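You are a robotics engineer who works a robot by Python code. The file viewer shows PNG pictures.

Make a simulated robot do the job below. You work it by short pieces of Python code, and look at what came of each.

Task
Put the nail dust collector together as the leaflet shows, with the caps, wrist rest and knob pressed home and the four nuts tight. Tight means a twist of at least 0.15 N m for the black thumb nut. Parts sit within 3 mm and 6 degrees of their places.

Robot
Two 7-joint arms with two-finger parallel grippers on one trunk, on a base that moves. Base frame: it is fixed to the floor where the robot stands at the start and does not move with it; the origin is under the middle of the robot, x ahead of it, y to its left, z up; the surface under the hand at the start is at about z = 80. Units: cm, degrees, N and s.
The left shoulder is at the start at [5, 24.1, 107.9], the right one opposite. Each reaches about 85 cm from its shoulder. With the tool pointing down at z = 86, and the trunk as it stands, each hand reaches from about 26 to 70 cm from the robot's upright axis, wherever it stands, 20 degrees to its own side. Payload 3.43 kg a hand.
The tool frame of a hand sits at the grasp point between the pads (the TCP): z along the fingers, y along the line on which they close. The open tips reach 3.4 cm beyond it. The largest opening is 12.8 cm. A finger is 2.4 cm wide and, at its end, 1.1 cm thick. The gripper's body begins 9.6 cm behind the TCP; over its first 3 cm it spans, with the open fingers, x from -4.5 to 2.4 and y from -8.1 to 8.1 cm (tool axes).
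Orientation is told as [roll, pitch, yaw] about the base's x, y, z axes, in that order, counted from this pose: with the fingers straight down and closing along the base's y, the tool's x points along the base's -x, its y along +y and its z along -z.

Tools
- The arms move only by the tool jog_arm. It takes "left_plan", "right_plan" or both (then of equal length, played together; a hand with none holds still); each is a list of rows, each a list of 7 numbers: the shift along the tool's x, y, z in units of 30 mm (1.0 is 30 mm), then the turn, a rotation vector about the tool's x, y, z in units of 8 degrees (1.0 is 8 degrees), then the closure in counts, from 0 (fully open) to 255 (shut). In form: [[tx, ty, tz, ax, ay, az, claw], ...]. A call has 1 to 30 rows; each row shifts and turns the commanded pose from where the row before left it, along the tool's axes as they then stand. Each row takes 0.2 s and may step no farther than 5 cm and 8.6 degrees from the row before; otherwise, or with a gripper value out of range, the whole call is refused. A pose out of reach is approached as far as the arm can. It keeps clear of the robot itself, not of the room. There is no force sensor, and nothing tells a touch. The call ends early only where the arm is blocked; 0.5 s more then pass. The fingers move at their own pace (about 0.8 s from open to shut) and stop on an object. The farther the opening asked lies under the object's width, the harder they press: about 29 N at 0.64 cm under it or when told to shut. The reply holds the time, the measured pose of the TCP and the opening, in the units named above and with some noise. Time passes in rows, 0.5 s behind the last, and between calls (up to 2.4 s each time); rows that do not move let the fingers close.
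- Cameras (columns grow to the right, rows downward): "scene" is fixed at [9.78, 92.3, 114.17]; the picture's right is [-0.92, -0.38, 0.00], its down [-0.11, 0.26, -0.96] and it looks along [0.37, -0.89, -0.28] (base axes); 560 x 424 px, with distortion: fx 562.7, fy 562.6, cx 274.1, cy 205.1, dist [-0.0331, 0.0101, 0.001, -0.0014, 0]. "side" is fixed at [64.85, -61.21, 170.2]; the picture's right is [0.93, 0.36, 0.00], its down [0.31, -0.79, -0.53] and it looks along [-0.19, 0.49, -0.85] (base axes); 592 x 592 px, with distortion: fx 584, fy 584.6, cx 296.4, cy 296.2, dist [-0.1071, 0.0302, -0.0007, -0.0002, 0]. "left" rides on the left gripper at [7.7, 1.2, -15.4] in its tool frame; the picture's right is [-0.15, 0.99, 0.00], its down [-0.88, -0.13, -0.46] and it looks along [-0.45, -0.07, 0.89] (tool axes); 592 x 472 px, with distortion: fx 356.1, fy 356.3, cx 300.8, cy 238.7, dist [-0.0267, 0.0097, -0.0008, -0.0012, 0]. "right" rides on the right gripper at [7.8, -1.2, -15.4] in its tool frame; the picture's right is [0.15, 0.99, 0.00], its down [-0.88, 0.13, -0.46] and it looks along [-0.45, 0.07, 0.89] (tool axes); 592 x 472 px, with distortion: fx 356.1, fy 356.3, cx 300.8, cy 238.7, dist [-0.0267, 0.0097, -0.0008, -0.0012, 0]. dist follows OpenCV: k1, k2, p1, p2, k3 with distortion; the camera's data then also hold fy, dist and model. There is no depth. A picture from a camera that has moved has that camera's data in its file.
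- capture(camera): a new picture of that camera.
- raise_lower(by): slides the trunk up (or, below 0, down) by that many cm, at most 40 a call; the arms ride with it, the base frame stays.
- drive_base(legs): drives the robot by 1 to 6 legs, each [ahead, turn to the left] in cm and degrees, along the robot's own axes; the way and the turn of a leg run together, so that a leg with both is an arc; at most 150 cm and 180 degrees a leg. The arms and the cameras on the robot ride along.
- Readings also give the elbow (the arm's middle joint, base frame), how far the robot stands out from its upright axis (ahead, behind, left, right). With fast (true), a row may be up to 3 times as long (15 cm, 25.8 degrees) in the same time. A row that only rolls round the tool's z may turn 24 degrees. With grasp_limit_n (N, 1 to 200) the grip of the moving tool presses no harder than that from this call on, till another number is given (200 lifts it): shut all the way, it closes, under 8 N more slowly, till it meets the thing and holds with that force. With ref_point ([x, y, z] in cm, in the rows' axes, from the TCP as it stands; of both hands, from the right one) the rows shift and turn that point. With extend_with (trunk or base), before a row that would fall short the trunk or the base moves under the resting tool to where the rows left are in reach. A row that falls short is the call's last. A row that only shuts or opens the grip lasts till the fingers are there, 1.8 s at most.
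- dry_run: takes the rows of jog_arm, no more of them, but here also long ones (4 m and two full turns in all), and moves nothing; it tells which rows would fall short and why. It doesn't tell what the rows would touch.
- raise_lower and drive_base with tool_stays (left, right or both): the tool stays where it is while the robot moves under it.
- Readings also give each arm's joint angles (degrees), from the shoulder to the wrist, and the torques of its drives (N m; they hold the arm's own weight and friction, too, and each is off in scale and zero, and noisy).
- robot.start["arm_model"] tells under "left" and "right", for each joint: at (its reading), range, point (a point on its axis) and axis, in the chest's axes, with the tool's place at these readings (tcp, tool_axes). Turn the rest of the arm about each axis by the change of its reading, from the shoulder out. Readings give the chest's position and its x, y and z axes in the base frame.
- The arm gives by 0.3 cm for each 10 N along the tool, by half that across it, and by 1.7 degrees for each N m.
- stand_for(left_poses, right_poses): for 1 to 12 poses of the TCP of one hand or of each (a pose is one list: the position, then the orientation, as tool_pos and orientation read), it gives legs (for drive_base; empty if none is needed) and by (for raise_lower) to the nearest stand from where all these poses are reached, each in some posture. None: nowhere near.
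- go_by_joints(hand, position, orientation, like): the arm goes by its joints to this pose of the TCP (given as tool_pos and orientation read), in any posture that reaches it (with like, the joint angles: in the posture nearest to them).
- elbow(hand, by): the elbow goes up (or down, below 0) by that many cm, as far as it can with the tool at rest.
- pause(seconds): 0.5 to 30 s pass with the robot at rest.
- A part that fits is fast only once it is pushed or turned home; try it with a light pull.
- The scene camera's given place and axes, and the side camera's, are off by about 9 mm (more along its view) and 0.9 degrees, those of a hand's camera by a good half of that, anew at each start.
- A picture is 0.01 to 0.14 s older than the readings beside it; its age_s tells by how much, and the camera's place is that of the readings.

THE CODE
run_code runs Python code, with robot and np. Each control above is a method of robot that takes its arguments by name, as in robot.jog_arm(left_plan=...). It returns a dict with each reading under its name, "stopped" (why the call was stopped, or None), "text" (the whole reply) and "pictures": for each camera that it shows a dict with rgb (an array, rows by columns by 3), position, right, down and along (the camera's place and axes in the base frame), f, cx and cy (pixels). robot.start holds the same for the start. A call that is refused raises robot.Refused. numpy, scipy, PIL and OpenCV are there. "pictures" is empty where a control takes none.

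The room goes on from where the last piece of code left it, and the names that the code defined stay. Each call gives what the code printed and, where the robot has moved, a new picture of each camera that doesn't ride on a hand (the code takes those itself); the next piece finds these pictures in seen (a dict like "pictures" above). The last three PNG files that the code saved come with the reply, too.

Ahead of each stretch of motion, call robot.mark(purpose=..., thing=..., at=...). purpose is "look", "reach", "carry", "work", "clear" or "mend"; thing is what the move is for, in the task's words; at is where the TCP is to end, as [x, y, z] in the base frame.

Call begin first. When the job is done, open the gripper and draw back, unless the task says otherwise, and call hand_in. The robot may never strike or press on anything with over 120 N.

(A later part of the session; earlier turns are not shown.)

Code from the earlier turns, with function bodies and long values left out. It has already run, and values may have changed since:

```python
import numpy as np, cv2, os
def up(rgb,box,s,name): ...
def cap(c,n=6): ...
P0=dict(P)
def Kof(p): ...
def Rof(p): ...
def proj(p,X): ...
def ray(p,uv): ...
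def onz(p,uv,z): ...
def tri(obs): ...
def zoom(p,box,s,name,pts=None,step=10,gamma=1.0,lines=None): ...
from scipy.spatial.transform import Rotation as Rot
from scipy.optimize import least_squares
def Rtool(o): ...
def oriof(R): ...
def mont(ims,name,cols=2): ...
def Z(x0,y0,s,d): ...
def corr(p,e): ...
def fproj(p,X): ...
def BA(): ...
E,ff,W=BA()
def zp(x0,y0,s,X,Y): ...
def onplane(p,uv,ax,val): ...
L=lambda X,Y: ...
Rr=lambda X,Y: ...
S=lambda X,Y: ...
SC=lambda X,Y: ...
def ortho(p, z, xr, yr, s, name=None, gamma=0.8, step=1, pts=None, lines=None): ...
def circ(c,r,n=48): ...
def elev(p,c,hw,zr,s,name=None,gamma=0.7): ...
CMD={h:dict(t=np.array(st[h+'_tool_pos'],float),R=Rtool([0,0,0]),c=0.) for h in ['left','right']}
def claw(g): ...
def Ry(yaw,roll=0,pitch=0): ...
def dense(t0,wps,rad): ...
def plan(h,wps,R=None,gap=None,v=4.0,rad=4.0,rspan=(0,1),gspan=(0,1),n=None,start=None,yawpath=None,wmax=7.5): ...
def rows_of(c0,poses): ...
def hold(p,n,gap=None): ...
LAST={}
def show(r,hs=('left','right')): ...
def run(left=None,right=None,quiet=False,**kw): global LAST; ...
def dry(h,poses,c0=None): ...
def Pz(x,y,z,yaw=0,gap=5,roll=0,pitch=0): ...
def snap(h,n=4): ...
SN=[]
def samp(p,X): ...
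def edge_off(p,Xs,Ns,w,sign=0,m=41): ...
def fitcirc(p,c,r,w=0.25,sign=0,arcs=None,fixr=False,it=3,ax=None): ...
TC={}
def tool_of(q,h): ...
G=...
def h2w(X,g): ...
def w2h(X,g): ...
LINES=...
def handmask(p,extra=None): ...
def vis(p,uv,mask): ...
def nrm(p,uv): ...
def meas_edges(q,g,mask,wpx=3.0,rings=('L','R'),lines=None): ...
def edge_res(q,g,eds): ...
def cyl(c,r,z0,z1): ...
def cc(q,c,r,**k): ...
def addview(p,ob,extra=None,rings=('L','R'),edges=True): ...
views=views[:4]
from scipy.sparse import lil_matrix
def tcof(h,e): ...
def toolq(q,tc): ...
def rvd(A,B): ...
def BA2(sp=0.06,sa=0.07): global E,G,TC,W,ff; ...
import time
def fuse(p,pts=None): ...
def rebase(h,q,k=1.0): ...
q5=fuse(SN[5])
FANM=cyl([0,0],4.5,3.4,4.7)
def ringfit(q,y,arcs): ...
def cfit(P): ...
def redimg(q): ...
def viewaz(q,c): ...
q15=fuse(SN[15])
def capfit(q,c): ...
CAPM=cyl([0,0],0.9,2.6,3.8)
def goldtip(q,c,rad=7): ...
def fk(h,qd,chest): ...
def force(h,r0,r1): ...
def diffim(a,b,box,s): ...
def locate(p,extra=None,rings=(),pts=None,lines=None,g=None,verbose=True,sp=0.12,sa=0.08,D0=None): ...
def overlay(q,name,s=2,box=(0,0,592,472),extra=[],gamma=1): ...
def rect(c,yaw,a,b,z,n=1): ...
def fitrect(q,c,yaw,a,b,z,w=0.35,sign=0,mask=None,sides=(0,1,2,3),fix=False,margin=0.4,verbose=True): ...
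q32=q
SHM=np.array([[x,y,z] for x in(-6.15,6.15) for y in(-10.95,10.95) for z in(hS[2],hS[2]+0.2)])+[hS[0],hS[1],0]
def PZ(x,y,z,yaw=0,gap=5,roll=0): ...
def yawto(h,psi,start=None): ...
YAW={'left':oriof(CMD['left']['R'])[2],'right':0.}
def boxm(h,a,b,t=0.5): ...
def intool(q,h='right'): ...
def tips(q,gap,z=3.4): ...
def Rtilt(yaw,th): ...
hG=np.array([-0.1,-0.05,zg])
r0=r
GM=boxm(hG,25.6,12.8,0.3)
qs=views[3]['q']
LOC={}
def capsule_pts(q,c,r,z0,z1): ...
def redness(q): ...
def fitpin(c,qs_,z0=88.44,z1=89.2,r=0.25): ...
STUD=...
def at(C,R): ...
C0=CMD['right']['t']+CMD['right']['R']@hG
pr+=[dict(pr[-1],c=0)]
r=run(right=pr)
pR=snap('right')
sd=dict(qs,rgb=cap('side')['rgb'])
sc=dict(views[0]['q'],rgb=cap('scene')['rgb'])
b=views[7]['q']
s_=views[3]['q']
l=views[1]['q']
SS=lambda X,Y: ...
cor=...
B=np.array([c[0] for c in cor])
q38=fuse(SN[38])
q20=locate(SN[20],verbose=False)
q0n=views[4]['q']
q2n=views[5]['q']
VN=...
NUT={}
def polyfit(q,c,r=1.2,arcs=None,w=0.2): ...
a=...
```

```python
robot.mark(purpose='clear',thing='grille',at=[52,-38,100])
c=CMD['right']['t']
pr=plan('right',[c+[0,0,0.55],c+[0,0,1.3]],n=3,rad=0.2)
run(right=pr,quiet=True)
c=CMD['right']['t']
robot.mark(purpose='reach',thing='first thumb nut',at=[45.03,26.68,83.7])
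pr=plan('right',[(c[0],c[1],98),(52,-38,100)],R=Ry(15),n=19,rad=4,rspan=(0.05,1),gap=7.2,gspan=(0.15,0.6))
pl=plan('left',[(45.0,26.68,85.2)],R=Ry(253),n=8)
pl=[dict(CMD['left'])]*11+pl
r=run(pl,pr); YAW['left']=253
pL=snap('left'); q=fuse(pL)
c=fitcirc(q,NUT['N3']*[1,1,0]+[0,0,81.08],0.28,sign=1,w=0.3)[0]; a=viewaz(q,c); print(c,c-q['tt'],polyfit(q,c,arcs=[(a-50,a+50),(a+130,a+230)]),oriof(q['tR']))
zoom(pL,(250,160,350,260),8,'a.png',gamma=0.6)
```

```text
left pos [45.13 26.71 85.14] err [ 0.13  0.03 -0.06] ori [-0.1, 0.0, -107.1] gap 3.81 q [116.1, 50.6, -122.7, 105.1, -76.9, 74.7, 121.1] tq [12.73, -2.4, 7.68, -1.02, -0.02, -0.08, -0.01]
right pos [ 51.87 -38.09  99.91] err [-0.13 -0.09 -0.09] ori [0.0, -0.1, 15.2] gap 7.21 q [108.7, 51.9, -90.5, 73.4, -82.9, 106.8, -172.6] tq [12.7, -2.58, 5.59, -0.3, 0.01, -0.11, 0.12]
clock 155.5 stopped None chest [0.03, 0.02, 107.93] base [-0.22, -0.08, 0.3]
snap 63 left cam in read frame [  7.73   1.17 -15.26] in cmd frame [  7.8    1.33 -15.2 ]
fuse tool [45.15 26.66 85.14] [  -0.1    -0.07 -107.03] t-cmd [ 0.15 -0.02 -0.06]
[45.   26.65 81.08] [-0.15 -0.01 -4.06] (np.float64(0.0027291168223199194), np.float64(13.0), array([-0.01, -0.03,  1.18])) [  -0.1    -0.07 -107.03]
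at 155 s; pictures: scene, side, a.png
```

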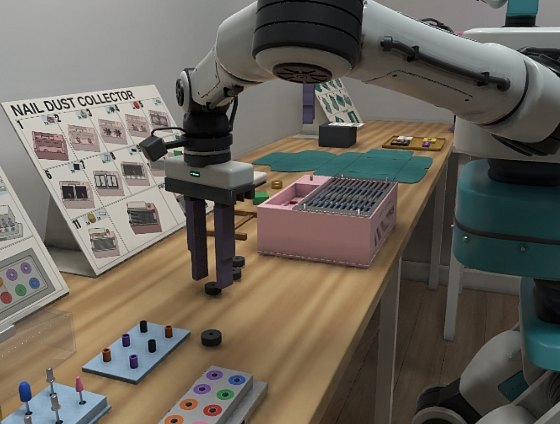

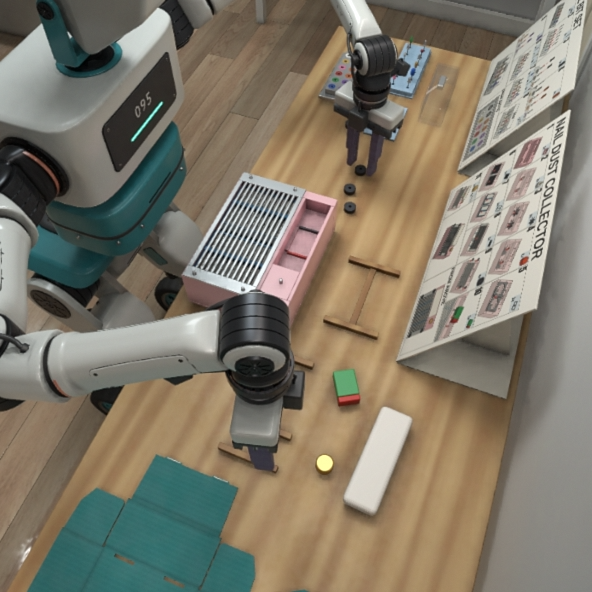

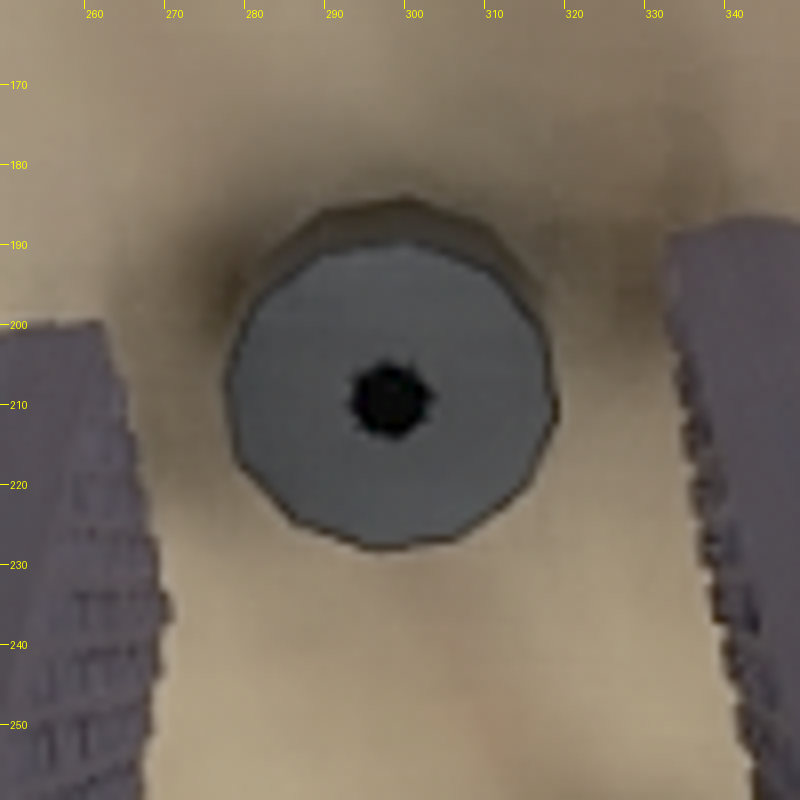

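```python
tgt=CMD['left']['t']+[-0.13,0.0,0]; tgt[2]=83.74
pl=plan('left',[tgt],n=3,gap=3.0); pl+=hold(pl[-1],1,gap=0)
r=run(pl,grasp_limit_n=12)
pG=snap('left'); qG=fuse(pG)
zn=qG['tt'][2]-81.08
def nut_in_hand(q,zn):
    c,r_,e,f=fitcirc(intool(q,'left'),[0,0,-zn],0.28,sign=1,w=0.3); return np.array([-c[0],c[1],zn])
hN=nut_in_hand(qG,zn); print('nut in tool',hN)
robot.mark(purpose='carry',thing='first thumb nut',at=[37.1,9.4,92.8])
Rn=Ry(253); e=np.r_[STUD['fl'],0]-Rn@hN
pl=plan('left',[(tgt[0],tgt[1],96),(e[0],e[1],96),(e[0],e[1],93.8)],v=3.6,rad=[6,2.0])
print(dry('left',pl))
r=run(pl); r0=r
NM=cyl([0,0],1.35,2.5,3.9)
pL=snap('left'); q=locate(pL,extra=NM)
hN=nut_in_hand(q,zn); print('nut in tool',hN,'nut',q['tt']+q['tR']@hN)
overlay(q,'a.png')
zoom(pL,(250,160,350,260),8,'b.png',gamma=0.6,pts=fproj(q,np.array([np.r_[STUD['fl'],z] for z in(88.74,89.5)])))
```

```text
left pos [44.85 26.53 83.62] err [-0.02 -0.15 -0.12] ori [-0.3, 0.0, -107.0] gap 2.42 q [114.4, 50.5, -123.3, 105.5, -78.3, 73.0, 121.7] tq [13.38, -2.21, 7.72, -1.11, 0.02, 0.1, 0.02]
clock 157.9 stopped None chest [0.04, 0.04, 107.92] base [-0.22, -0.08, 0.3]
snap 64 left cam in read frame [  7.98   1.19 -15.34] in cmd frame [  7.83   1.3  -15.21]
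fuse tool [44.93 26.62 83.66] [  -0.27   -0.05 -106.99] t-cmd [ 0.06 -0.06 -0.08]
nut in tool [ 0.   -0.01  2.58]
every row is in reach
left pos [37.32  9.41 93.66] err [ 0.21  0.02 -0.14] ori [-0.2, -0.1, -107.0] gap 2.42 q [125.4, 28.7, -111.4, 113.8, -62.3, 76.1, 148.7] tq [13.06, 0.61, 6.82, -2.32, -0.05, -0.03, -0.02]
clock 160.6 stopped None chest [0.04, -0.01, 107.79] base [-0.22, -0.08, 0.3]
snap 65 left cam in read frame [  7.71   0.98 -15.22] in cmd frame [  7.82   1.23 -15.06]
locate n 117 med 0.34 D [ 0.06 -0.12 -0.14 -0.07  0.06 -0.1 ] tool [37.31  9.49 93.68] [  -0.09   -0.13 -107.05] t-cmd [ 0.2   0.1  -0.12] t-read [-0.01  0.08  0.02]
nut in tool [ 0.   -0.01  2.58] nut [37.3   9.49 91.1 ]
at 161 s; pictures: scene, side, a.png, b.png
```

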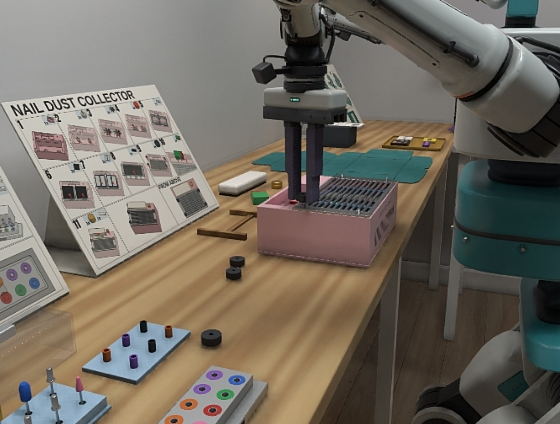

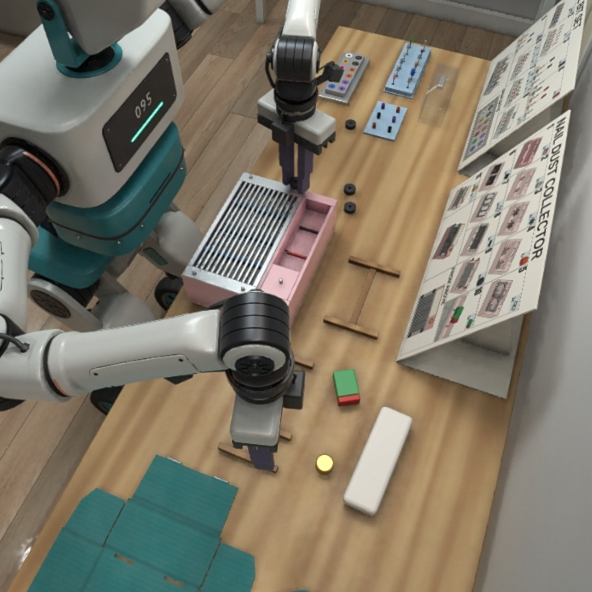

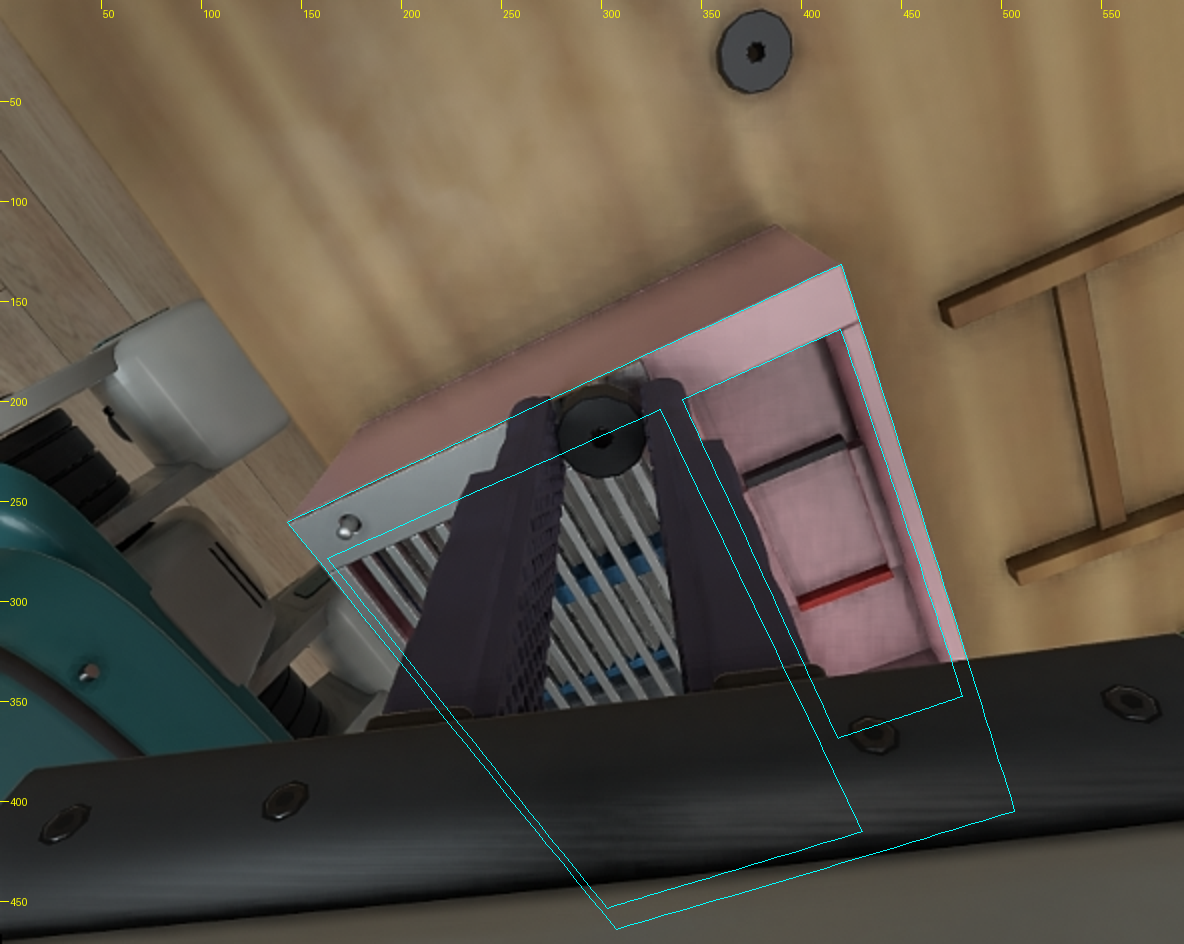

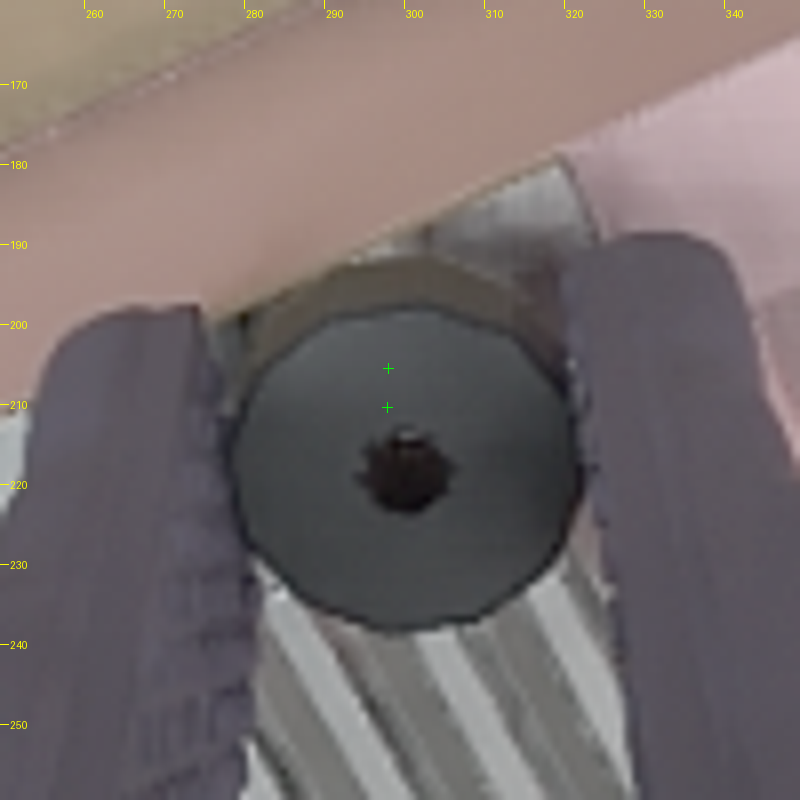

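```python
LINES_OLD=list(LINES)
G.update(xg=39.3)
LINES=[(0,'x3','yb','y2',-1),(0,'x4','yb','y2',1),(0,'x5','y0','y3',-1),(1,'y0','xg','x5',1),(1,'y2','x3','x4',1),(1,'yb','x3','x4',-1),(1,'y3','xg','x5',-1)]
q=locate(pL,extra=NM); print('nut',q['tt']+q['tR']@hN)
c_=[np.r_[STUD['nl'],z] for z in(88.74,89.28)]
X,N=capsule_pts(q,STUD['nl'],0.24,88.74,89.28)
a=zoom(q,(155,245,195,285),16,None,pts=fproj(q,X),step=5)
xg=fitrect(q,(32.6,-2.49),0,12.72,25.5,88.74,w=0.3,mask=handmask(pL,NM),fix=True,sides=(0,3))
b=ortho(q,88.74,(25,31),(6,12),105,lines=[circ(STUD['nl'],0.35)])
c=ortho(q,88.74,(35,41),(6,12),105,lines=[circ(STUD['fl'],0.35)])
q62=locate(SN[62],verbose=True); fitrect(q62,(32.6,-2.49),0,12.72,25.5,88.74,w=0.2,fix=True,sides=(0,1),sign=-1)
d=ortho(q62,88.74,(35,41),(4,10),105)
mont([a,b,c,d],'a.png')
```

```text
locate n 90 med 0.33 D [ 0.04 -0.09 -0.22 -0.05  0.07 -0.01] tool [37.29  9.5  93.76] [  -0.13   -0.14 -106.98] t-cmd [ 0.18  0.11 -0.04] t-read [-0.03  0.09  0.1 ]
nut [37.27  9.5  91.18]
rect c 32.55 -2.48 yaw 0.20 size 12.72 25.50 med 0.011 n [13  0  0 25]
locate n 101 med 0.12 D [ 0.05 -0.1   0.12  0.01 -0.03  0.05] tool [32.66 -2.43 92.14] [  0.    -0.06 -89.94] t-cmd [ 0.14 -0.03  0.3 ] t-read [0.09 0.1  0.03]
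rect c 32.62 -2.49 yaw -0.04 size 12.72 25.50 med 0.016 n [56 64  0  0]
at 161 s; pictures: a.png
```

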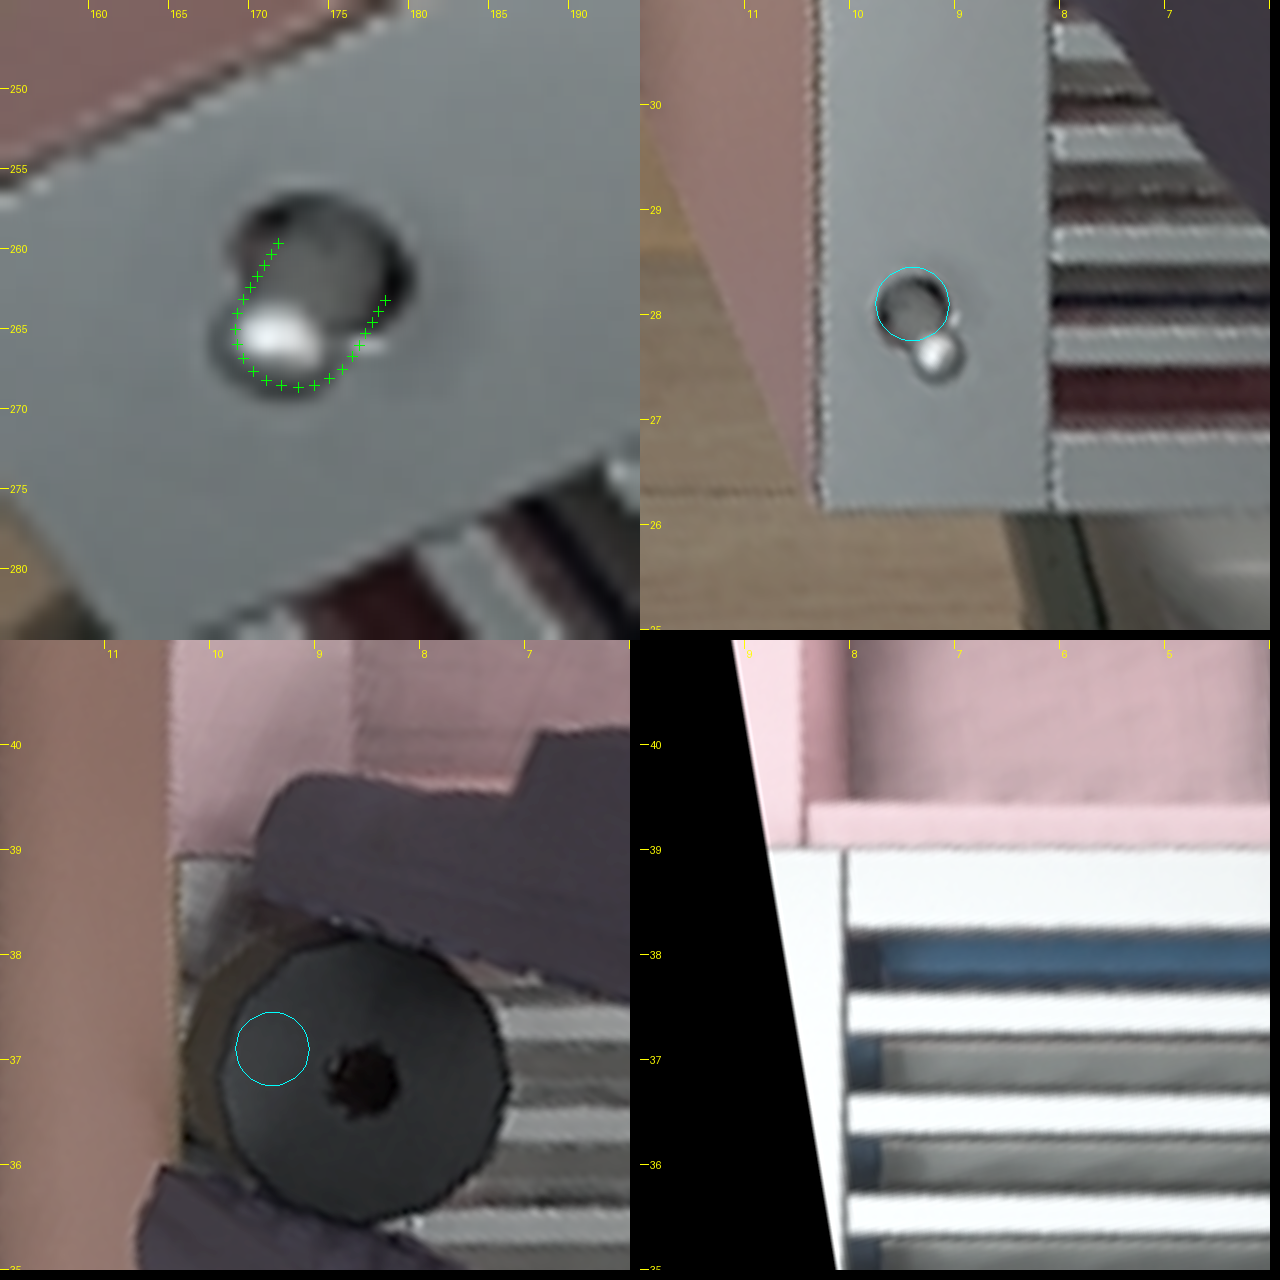

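```python
LINES_NEW=list(LINES)
def ex(i):
    if i in(3,4,7,8): return cyl([0,0],1.65,-0.2,4.3)
    if i in(11,12,13,14,17,18,19): return FANM
    if i in(22,23,24,25,28,29,30,31): return CAPM
    if i in(34,): return SHM
    if i in(40,41,45,46): return boxm(np.array([0.2,0,2.9]),12.5,10)
    if i in(50,54): return boxm(np.array([0,0,3.9]),12.1,10,0.6)
    if i in(60,61,62): return GM
    if i>=64: return NM
idx=[3,7,9,11,12,13,14,17,18,20,22,23,25,26,28,29,31,34,35,36,37,40,41,42,45,47,48,49,50,51,54,55,60,62,65]
BV=[]
for i in idx+['L','R']:
    p=SN[i] if not isinstance(i,str) else P0['left' if i=='L' else 'right']
    LINES=LINES_NEW if (not isinstance(i,str) and i>=60) else LINES_OLD
    rings=('L','R') if isinstance(i,str) else ('L',) if i==3 else ()
    e_=None if isinstance(i,str) else ex(i)
    qq=locate(p,extra=e_,rings=rings,verbose=False)
    eds=qq['eds']
    for e in eds:
        if e['type']=='line': e['sg']=[l[4] for l in LINES_OLD if l[1]==e['k']][0]
    pins=[]
    if isinstance(i,str) or i<60:
        for n,c in list(STUD.items())+[('kp',np.array([42.35,-10.66]))]:
            if ((np.r_[c,89]-qq['position'])@qq['along'])<5: continue
            X,N=capsule_pts(qq,c,0.22 if n!='kp' else 0.27,88.44,89.3); uv=fproj(qq,X)
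            if not(np.isfinite(uv).all() and vis(qq,uv,handmask(p,e_)).all()): continue
            if np.linalg.norm(qq['position']-np.r_[c,89])>27: continue
            o,s=edge_off(redness(qq),X[:12],N[:12],0.14,1)
            # axis points: midway between the two side edges
            mid=[(X[k]+N[k]*o[k]+X[k+1]+N[k+1]*o[k+1])/2 for k in range(0,12,2) if s[k]>3 and s[k+1]>3]
            if len(mid)>=3: pins.append((n,nrm(qq,fproj(qq,np.array(mid)))))
    BV.append(dict(i=i,p=p,h=p['cam'],D=qq['D'],eds=eds,pins=pins))
LINES=LINES_NEW
GK2=['x0','x1','x2','x3','x4','x5','y0','y1','yb','y2','y3','zt','yaw','rx','ryL','ryR','rz','ri','ro']
PK=['nl','fl','nr','fr','kp']; TCb={h:(TC[h][0].copy(),TC[h][1].copy()) for h in TC}; Eb={h:E[h].copy() for h in TC}
ng=len(GK2); o1=ng;o2=o1+10;o3=o2+12;o4=o3+12;o5=o4+2
def unp(x):
    g=dict(G); g.update(zip(GK2,x[:ng]))
    T={h:(Rot.from_rotvec(np.radians(x[o3+6*k+3:o3+6*k+6])).as_matrix()@TCb[h][0],TCb[h][1]+x[o3+6*k:o3+6*k+3]) for k,h in enumerate(['left','right'])}
    return g,dict(zip(PK,x[o1:o2].reshape(5,2))),{'left':x[o2:o2+6],'right':x[o2+6:o3]},T,{'left':x[o4],'right':x[o4+1]},x[o5:].reshape(-1,6)
def vres(v,g,pp,Ee,T,bias,D):
    h=v['h'];p=v['p'];q=corr(p,Ee[h]+D); R,t=toolq(q,T[h])
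    e=edge_res(q,g,v['eds'])+np.concatenate([np.full(len(k['n']),bias[h]*k.get('sg',0)) for k in v['eds']])
    r=[np.arcsinh(e/0.25)*0.5,D/np.array([.06]*3+[.07]*3),(t-p['rt'])/0.06,rvd(R,p['rR'])/0.07]
    for n,nn in v['pins']:
        d=nn@Rof(q); d2=d[:,:2]/np.linalg.norm(d[:,:2],axis=1,keepdims=True); w=pp[n]-q['position'][:2]
        r.append(np.arcsinh((d2[:,0]*w[1]-d2[:,1]*w[0])/0.02)*0.7)
    return np.concatenate(r),e
def allres(x):
    g,pp,Ee,T,bias,Ds=unp(x)
    r=[vres(v,g,pp,Ee,T,bias,D)[0] for v,D in zip(BV,Ds)]
    r.append((x[:ng]-x00[:ng])/0.3); r.append((x[o1:o2]-x00[o1:o2])/0.3); r.append((x[o2:o3]-x00[o2:o3])/0.3)
    r.append(x[o3:o4]/np.tile([.03,.03,.15,.12,.12,.12],2)); r.append(x[o4:o5]/0.3)
    return r
x00=np.r_[[G[k] for k in GK2],np.concatenate([STUD[k] for k in PK[:4]]),42.35,-10.66,E['left'],E['right'],np.zeros(12),0,0,np.concatenate([v['D'] for v in BV])]
rs=allres(x00); Sp=lil_matrix((sum(map(len,rs)),len(x00)),dtype=int); k=0
for j,r_ in enumerate(rs):
    Sp[k:k+len(r_),:o5]=1
    if j<len(BV): Sp[k:k+len(r_),o5+6*j:o5+6*j+6]=1
    k+=len(r_)
from scipy.optimize._numdiff import approx_derivative,group_columns
f=lambda x:np.concatenate(allres(x)); grp=group_columns(Sp); x=x00.copy(); t0=time.time()
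for it in range(10):
    r_=f(x); J=approx_derivative(f,x,method='2-point',abs_step=1e-5,sparsity=(Sp,grp)).toarray()
    w=1/np.sqrt(np.sqrt(1+(r_/1.2)**2)); dx=np.linalg.lstsq(J*w[:,None],-r_*w,rcond=None)[0]; x=x+dx*(0.7 if it>2 else 0.5)
print(time.time()-t0,(f(x00)**2).sum(),(f(x)**2).sum())
g2,pp,Ee,T2,bias,Ds=unp(x)
print({k:round(float(g2[k]),2) for k in GK2}); print(pp,Ee,bias,x[o3:o4])
print([(v['i'],float(np.median(np.abs(vres(v,g2,pp,Ee,T2,bias,D)[1])).round(2))) for v,D in zip(BV,Ds)]); print(Ds.std(0))
```

```text
25.231308460235596 1859.022518275723 1432.639703477671
{'x0': 25.98, 'x1': 26.33, 'x2': 38.76, 'x3': 39.5, 'x4': 44.56, 'x5': 45.11, 'y0': -15.27, 'y1': -13.54, 'yb': -7.55, 'y2': 8.51, 'y3': 10.26, 'zt': 88.43, 'yaw': 0.08, 'rx': 32.53, 'ryL': 2.98, 'ryR': -8.01, 'rz': 81.27, 'ri': 1.65, 'ro': 2.07}
{'nl': array([28.03,  9.39]), 'fl': array([37.03,  9.4 ]), 'nr': array([ 28.06, -14.42]), 'fr': array([ 37.05, -14.41]), 'kp': array([ 42.35, -10.66])} {'left': array([ 0.04, -0.11,  0.08, -0.08,  0.  , -0.42]), 'right': array([ 0.05,  0.1 , -0.03, -0.09, -0.29,  0.53])} {'left': np.float64(0.05051715010408965), 'right': np.float64(0.18281262267139226)} [ 0.05 -0.   -0.04 -0.05 -0.06  0.08  0.01  0.03 -0.08 -0.05  0.02  0.06]
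[(3, 0.18), (7, 0.15), (9, 0.19), (11, 0.18), (12, 0.16), (13, 0.23), (14, 0.19), (17, 0.15), (18, 0.14), (20, 0.31), (22, 0.17), (23, 0.17), (25, 0.17), (26, 0.24), (28, 0.15), (29, 0.14), (31, 0.17), (34, 0.12), (35, 0.13), (36, 0.15), (37, 0.09), (40, 0.15), (41, 0.14), (42, 0.12), (45, 0.14), (47, 0.13), (48, 0.1), (49, 0.13), (50, 0.1), (51, 0.1), (54, 0.13), (55, 0.16), (60, 0.1), (62, 0.1), (65, 0.24), ('L', 0.11), ('R', 0.13)]
[0.06 0.05 0.05 0.05 0.06 0.04]
at 161 s; pictures: none, as the robot has not moved
```

```python
G=g2; STUD={k:pp[k].copy() for k in PK[:4]}; E.update(Ee); TC.update(T2)
q=locate(pL,extra=NM); hN=nut_in_hand(q,zn); cn=q['tt']+q['tR']@hN; print(hN,cn,STUD['fl']-cn[:2])
print('nl hole',fitcirc(q,np.r_[STUD['nl'],88.74],0.35,sign=1,arcs=[(-60,110)],fixr=True,w=0.15))
d=np.r_[STUD['fl']-cn[:2],0]*0.9
c=CMD['left']['t']+d
pl=plan('left',[c+[0,0,-0.25]],n=2)
r=run(pl)
pL=snap('left'); q=locate(pL,extra=NM); cn=q['tt']+q['tR']@hN; print('nut bottom z',cn[2]-1.2,'offset to go',STUD['fl']-cn[:2])
zoom(pL,(250,160,350,260),8,'b.png',gamma=0.6)
```

```text
locate n 90 med 0.19 D [ 0.03  0.03 -0.12  0.02  0.04 -0.03] tool [37.21  9.42 93.69] [  -0.17   -0.08 -106.99] t-cmd [ 0.09  0.02 -0.11] t-read [-0.11  0.01  0.03]
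[0.05 0.   2.58] [37.21  9.46 91.1 ] [-0.18 -0.05]
nl hole (array([28.  ,  9.37, 88.74]), np.float64(0.35), 0.0058892020284543505, 1.0)
left pos [36.93  9.31 93.36] err [-0.02 -0.03 -0.19] ori [0.0, 0.0, -107.0] gap 2.42 q [125.2, 28.6, -111.6, 114.2, -62.6, 75.7, 149.1] tq [11.76, -0.74, 7.15, -2.29, 0.04, 0.01, -0.01]
clock 161.3 stopped None chest [0.04, -0.01, 107.79] base [-0.22, -0.08, 0.3]
snap 66 left cam in read frame [  7.73   1.27 -15.44] in cmd frame [  7.69   1.26 -15.25]
locate n 91 med 0.22 D [-0.02 -0.14 -0.04 -0.04 -0.07  0.01] tool [37.08  9.37 93.47] [  -0.05   -0.01 -107.01] t-cmd [ 0.13  0.02 -0.08] t-read [0.15 0.06 0.11]
nut bottom z 89.68497300550298 offset to go [-0.06 -0.01]
at 161 s; pictures: scene, side, b.png
```

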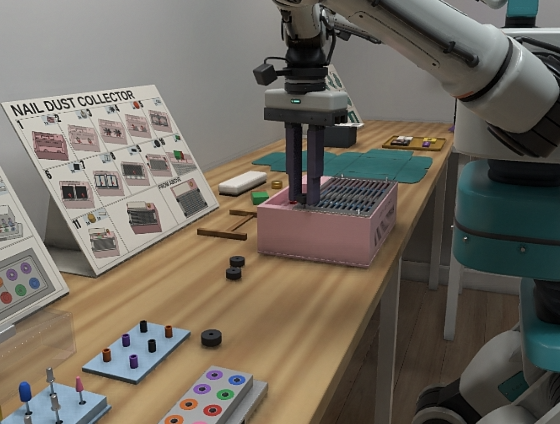

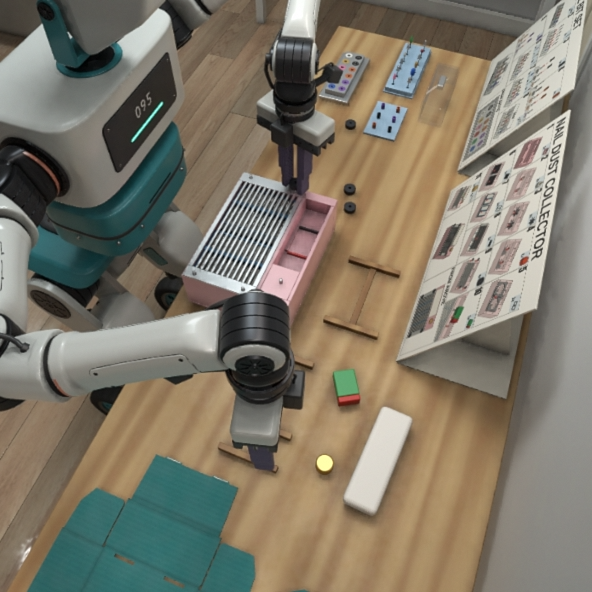

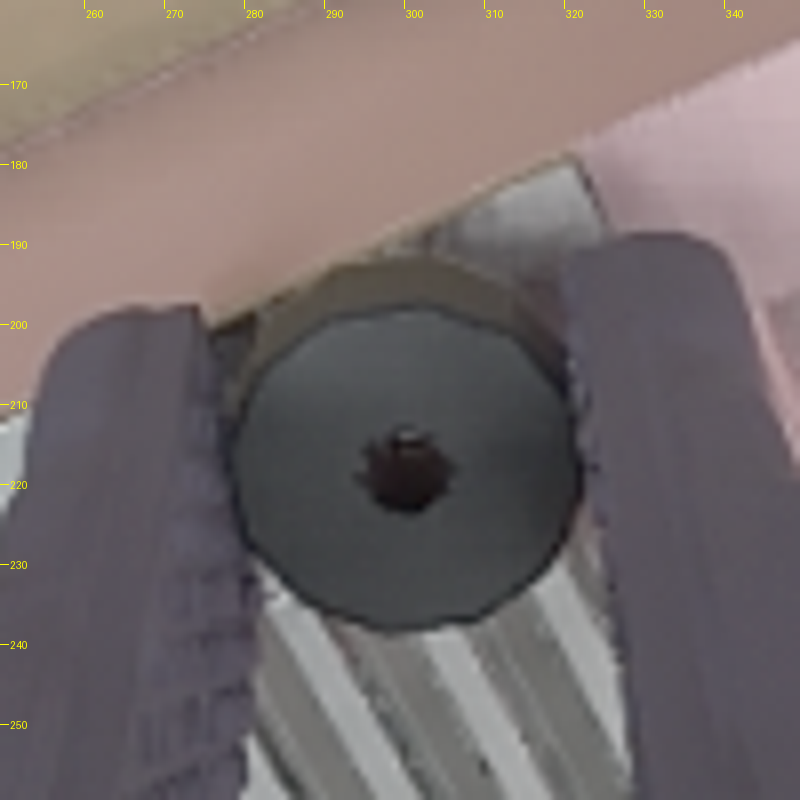

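```python
r0=LAST
c=CMD['left']['t']+[-0.05,-0.01,0]
pl=plan('left',[c+[0,0,-0.65]],n=4)
r=run(pl); print('F',force('left',r0,r))
pL=snap('left'); q=locate(pL,extra=NM); h2=nut_in_hand(q,zn); cn=q['tt']+q['tR']@hN; print(h2,'nut bottom z',cn[2]-1.2,'offset',STUD['fl']-cn[:2])
zoom(pL,(250,160,350,260),8,'b.png',gamma=0.6)
```

```text
left pos [36.94  9.28 92.96] err [ 0.04 -0.05  0.06] ori [0.0, 0.0, -107.0] gap 2.42 q [124.8, 28.4, -111.9, 114.6, -63.2, 75.1, 149.6] tq [11.33, -0.19, 6.26, -2.23, -0.06, -0.07, 0.1]
clock 162.3 stopped None chest [0.02, -0.01, 107.8] base [-0.22, -0.08, 0.3]
F [-0.62  0.03  2.38]
snap 67 left cam in read frame [  7.77   1.29 -15.33] in cmd frame [  7.72   1.34 -15.39]
locate n 89 med 0.15 D [-0.14 -0.02 -0.02 -0.   -0.01 -0.07] tool [36.97  9.33 92.99] [  -0.05    0.02 -106.99] t-cmd [ 0.07 -0.01  0.09] t-read [0.03 0.05 0.03]
[0.05 0.   2.58] nut bottom z 89.2075676591318 offset [0.05 0.03]
at 162 s; pictures: scene, side, b.png
```

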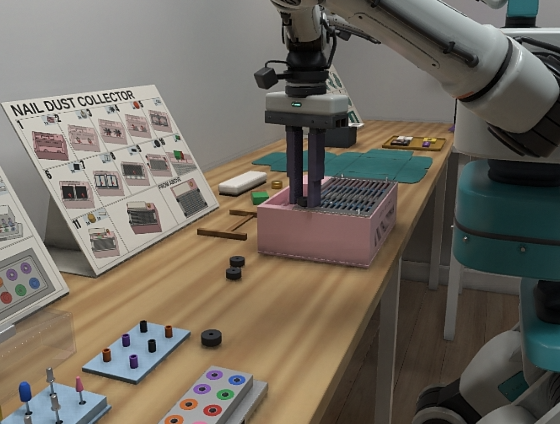

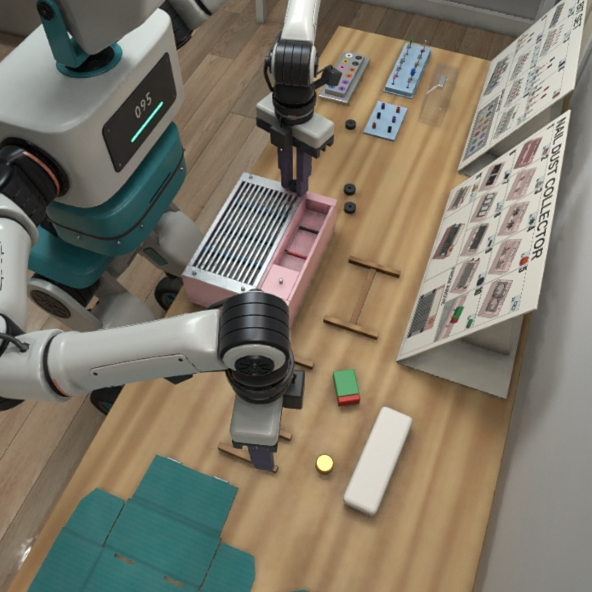

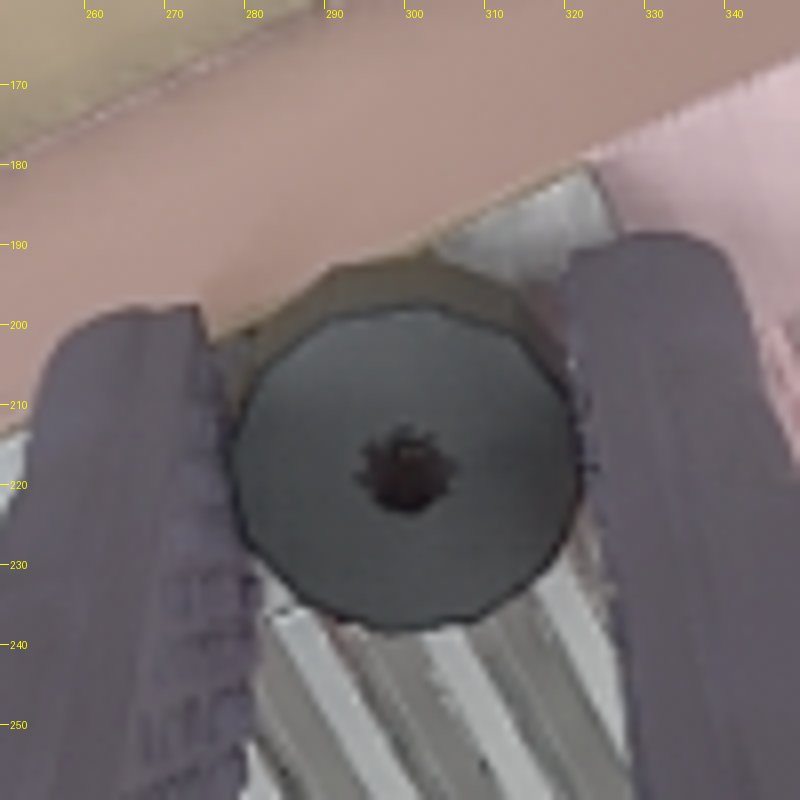

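```python
c=CMD['left']['t']+[0.03,0.02,-0.22]
r=run(plan('left',[c],n=2)); print('F',force('left',r0,r))
pL=snap('left'); q=locate(pL,extra=NM); h2=nut_in_hand(q,zn); cn=q['tt']+q['tR']@hN; print(h2,'nut bottom z',cn[2]-1.2,'offset',STUD['fl']-cn[:2])
zoom(pL,(250,160,350,260),8,'b.png',gamma=0.6)
```

```text
left pos [36.94  9.29 92.96] err [ 0.01 -0.06  0.28] ori [0.0, -0.1, -107.0] gap 2.42 q [124.8, 28.6, -111.9, 114.6, -63.2, 75.0, 149.5] tq [10.07, 0.44, 4.89, -1.76, -0.4, 0.43, -0.12]
clock 162.9 stopped None chest [-0.01, -0.03, 107.8] base [-0.22, -0.08, 0.3]
F [-1.48 -2.35  5.9 ]
snap 68 left cam in read frame [  7.76   1.27 -15.32] in cmd frame [  7.73   1.3  -15.59]
locate n 89 med 0.17 D [-0.13 -0.02 -0.03  0.    0.02 -0.06] tool [36.97  9.34 93.  ] [  -0.01   -0.08 -107.  ] t-cmd [ 0.04 -0.02  0.32] t-read [0.03 0.05 0.04]
[0.05 0.   2.58] nut bottom z 89.21173965853806 offset [0.05 0.03]
at 163 s; pictures: scene, side, b.png
```

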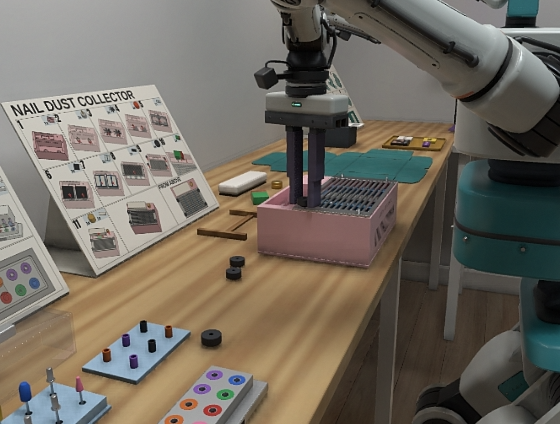

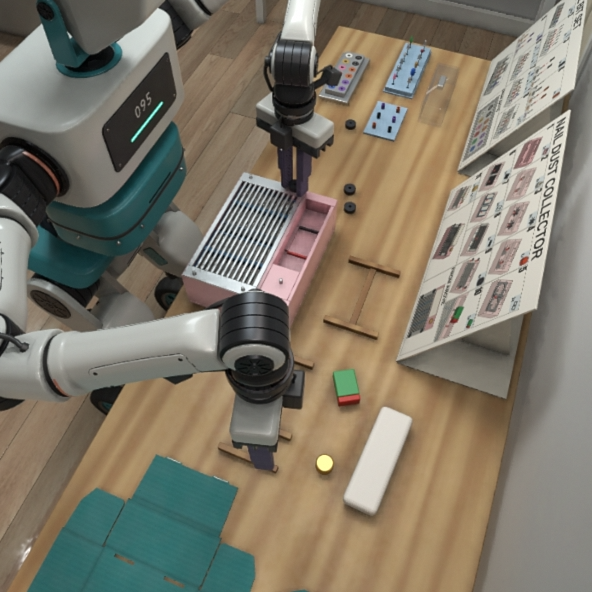

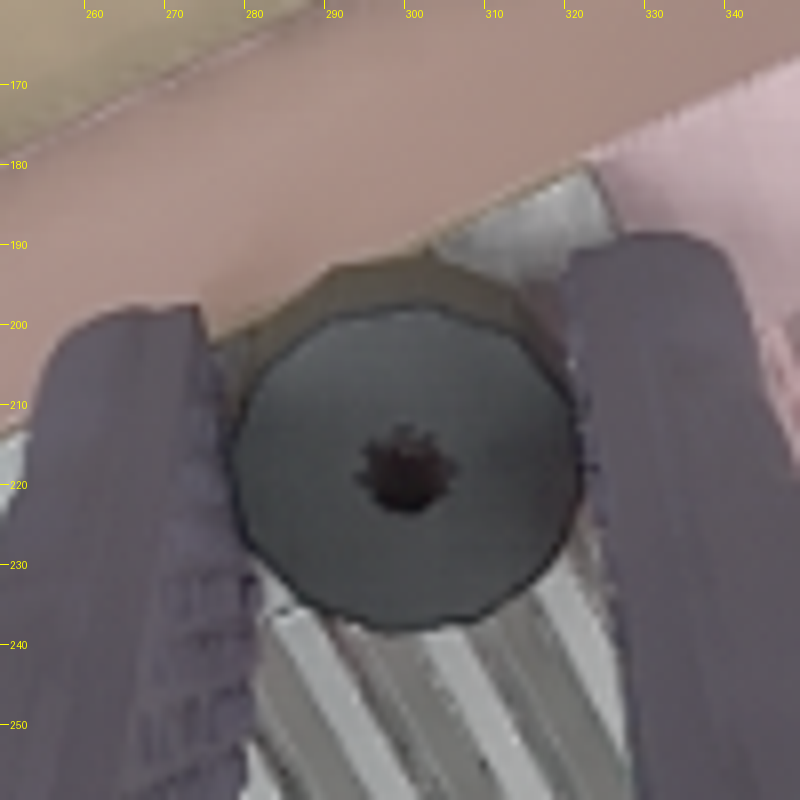

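```python
robot.mark(purpose='work',thing='first thumb nut',at=[37.03,9.4,92.55])
def roll(h,deg,step=22.5,dz=0,dxy=(0,0)):
    """clockwise (seen from above) about the tool's own axis"""
    c=CMD[h]; lim=step if (dz==0 and not any(dxy)) else 8.4
    n=int(np.ceil(abs(deg)/lim-1e-9))
    return [dict(t=c['t']+np.array([dxy[0],dxy[1],dz])*(k+1)/n,R=c['R']@Rot.from_rotvec([0,0,np.radians(deg*(k+1)/n)]).as_matrix(),c=c['c']) for k in range(n)]
def yawof(R): return oriof(R)[2]
def wrap(a): return (a+180)%360-180
def nutstate(stud,name=None):
    global pL,q
    pL=snap('left'); q=locate(pL,extra=NM); h2=nut_in_hand(q,zn); cn=q['tt']+q['tR']@h2
    it=intool(q,'left'); ph=polyfit(it,[-h2[0],h2[1],-zn],arcs=[(-60,60)],w=0.15)[1]
    print('   in hand',h2,'phase',ph,'bottom z %.2f'%(cn[2]-1.2),'offset',STUD[stud]-cn[:2],'lag read %.2f cam %.2f'%(wrap(LAST['left_orientation'][2]-yawof(CMD['left']['R'])),wrap(yawof(q['tR'])-yawof(CMD['left']['R']))),'tq7',LAST['left_joint torques'][6],'q7',LAST['left_joint angles'][6],'gap',LAST['left_finger_gap'])
    return overlay(q,name,s=1.5)
r=run(roll('left',90)); YAW['left']-=90; print('F',force('left',r0,r))
nutstate('fl','a.png')
```

```text
left pos [36.85  9.49 92.88] err [-0.08  0.14  0.2 ] ori [-0.1, -0.1, 163.2] gap 2.43 q [115.5, 31.1, -101.7, 114.9, -69.3, 83.1, 63.5] tq [10.75, -0.5, 6.18, -1.89, -0.54, -0.81, -0.07]
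clock 164.2 stopped None chest [-0.08, 0.02, 107.85] base [-0.22, -0.08, 0.3]
F [-2.8   2.8   5.87]
snap 69 left cam in read frame [  7.71   1.24 -15.35] in cmd frame [  7.63   1.14 -15.53]
locate n 96 med 0.33 D [-0.08 -0.17 -0.11 -0.   -0.   -0.09] tool [36.99  9.4  92.93] [ -0.13  -0.06 163.2 ] t-cmd [0.06 0.04 0.25] t-read [ 0.14 -0.09  0.05]
   in hand [ 0.02 -0.01  2.58] phase 0.0 bottom z 89.15 offset [ 0.02 -0.01] lag read 0.20 cam 0.20 tq7 -0.07 q7 63.5 gap 2.43
at 164 s; pictures: scene, side, a.png
```

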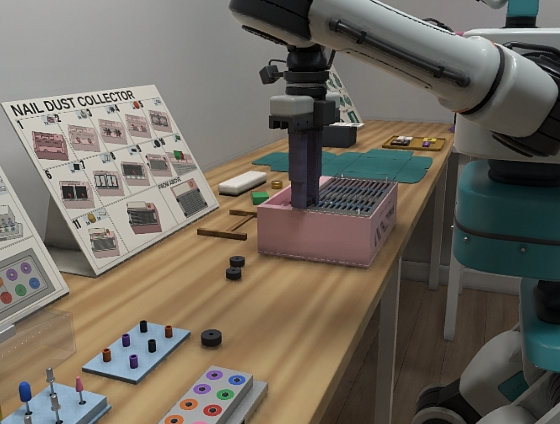

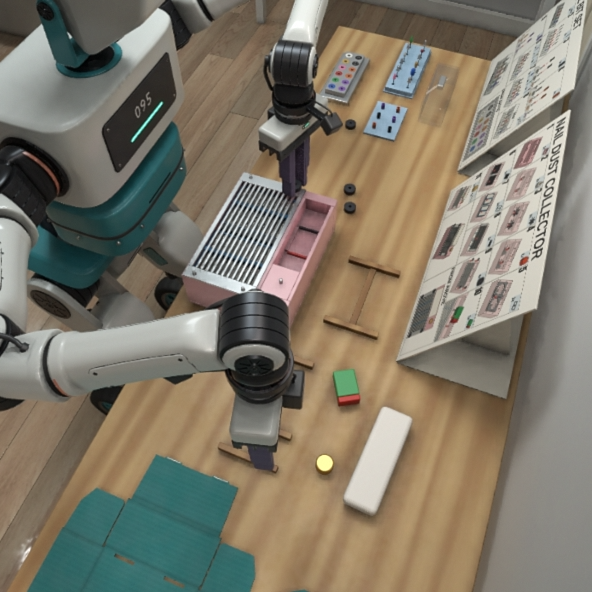

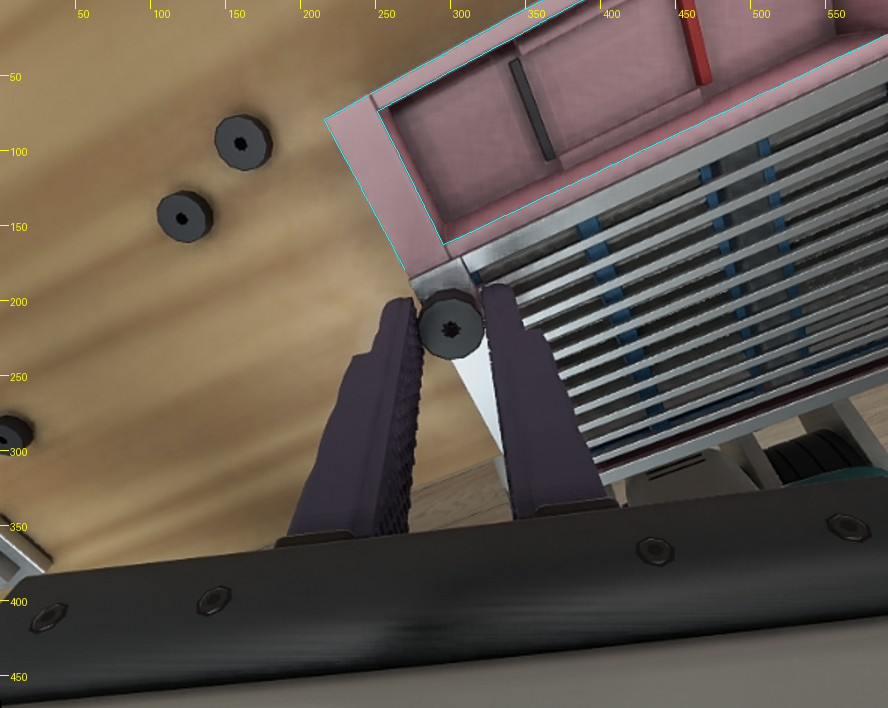

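```python
import inspect
def rollfeed(h,deg,dz=0,dxy=(0,0),step=20):
    """clockwise turn; the first row (8 deg) carries the small feed, the rest are pure rolls"""
    c=CMD[h]; out=[]
    s=np.sign(deg); t=c['t']+np.array([dxy[0],dxy[1],dz]); a=0
    if dz or any(dxy):
        a=s*min(8,abs(deg)); out.append(dict(t=t,R=c['R']@Rot.from_rotvec([0,0,np.radians(a)]).as_matrix(),c=c['c']))
    rem=deg-a; n=int(np.ceil(abs(rem)/step-1e-9))
    for k in range(n):
        out.append(dict(t=t,R=c['R']@Rot.from_rotvec([0,0,np.radians(a+rem*(k+1)/n)]).as_matrix(),c=c['c']))
    return out
r=run(left=rollfeed('left',110,dz=-0.06)); YAW['left']-=110
nutstate('fl','n1.png')
print(LAST["left joints allow a turn about the tool's z of"])
```

```text
left pos [37.1   9.39 92.81] err [0.17 0.04 0.19] ori [-0.1, -0.2, 53.0] gap 2.42 q [106.4, 32.1, -91.7, 114.9, -74.6, 90.6, -44.2] tq [9.93, -1.09, 6.01, -0.82, 0.63, -0.33, -0.02]
clock 166.0 stopped None chest [-0.04, 0.02, 107.84] base [-0.22, -0.08, 0.3]
snap 70 left cam in read frame [  7.78   1.17 -15.19] in cmd frame [  7.7    1.09 -15.35]
locate n 99 med 0.09 D [-0.03  0.05 -0.07  0.06  0.08 -0.06] tool [37.07  9.4  92.77] [-0.07 -0.15 53.09] t-cmd [0.14 0.05 0.15] t-read [-0.03  0.01 -0.04]
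   in hand [-0.02 -0.02  2.58] phase 2.0 bottom z 88.98 offset [-0.07 -0.01] lag read 0.00 cam 0.09 tq7 -0.02 q7 -44.2 gap 2.42
[130.0, -250.0]
at 166 s; pictures: scene, side, n1.png
```

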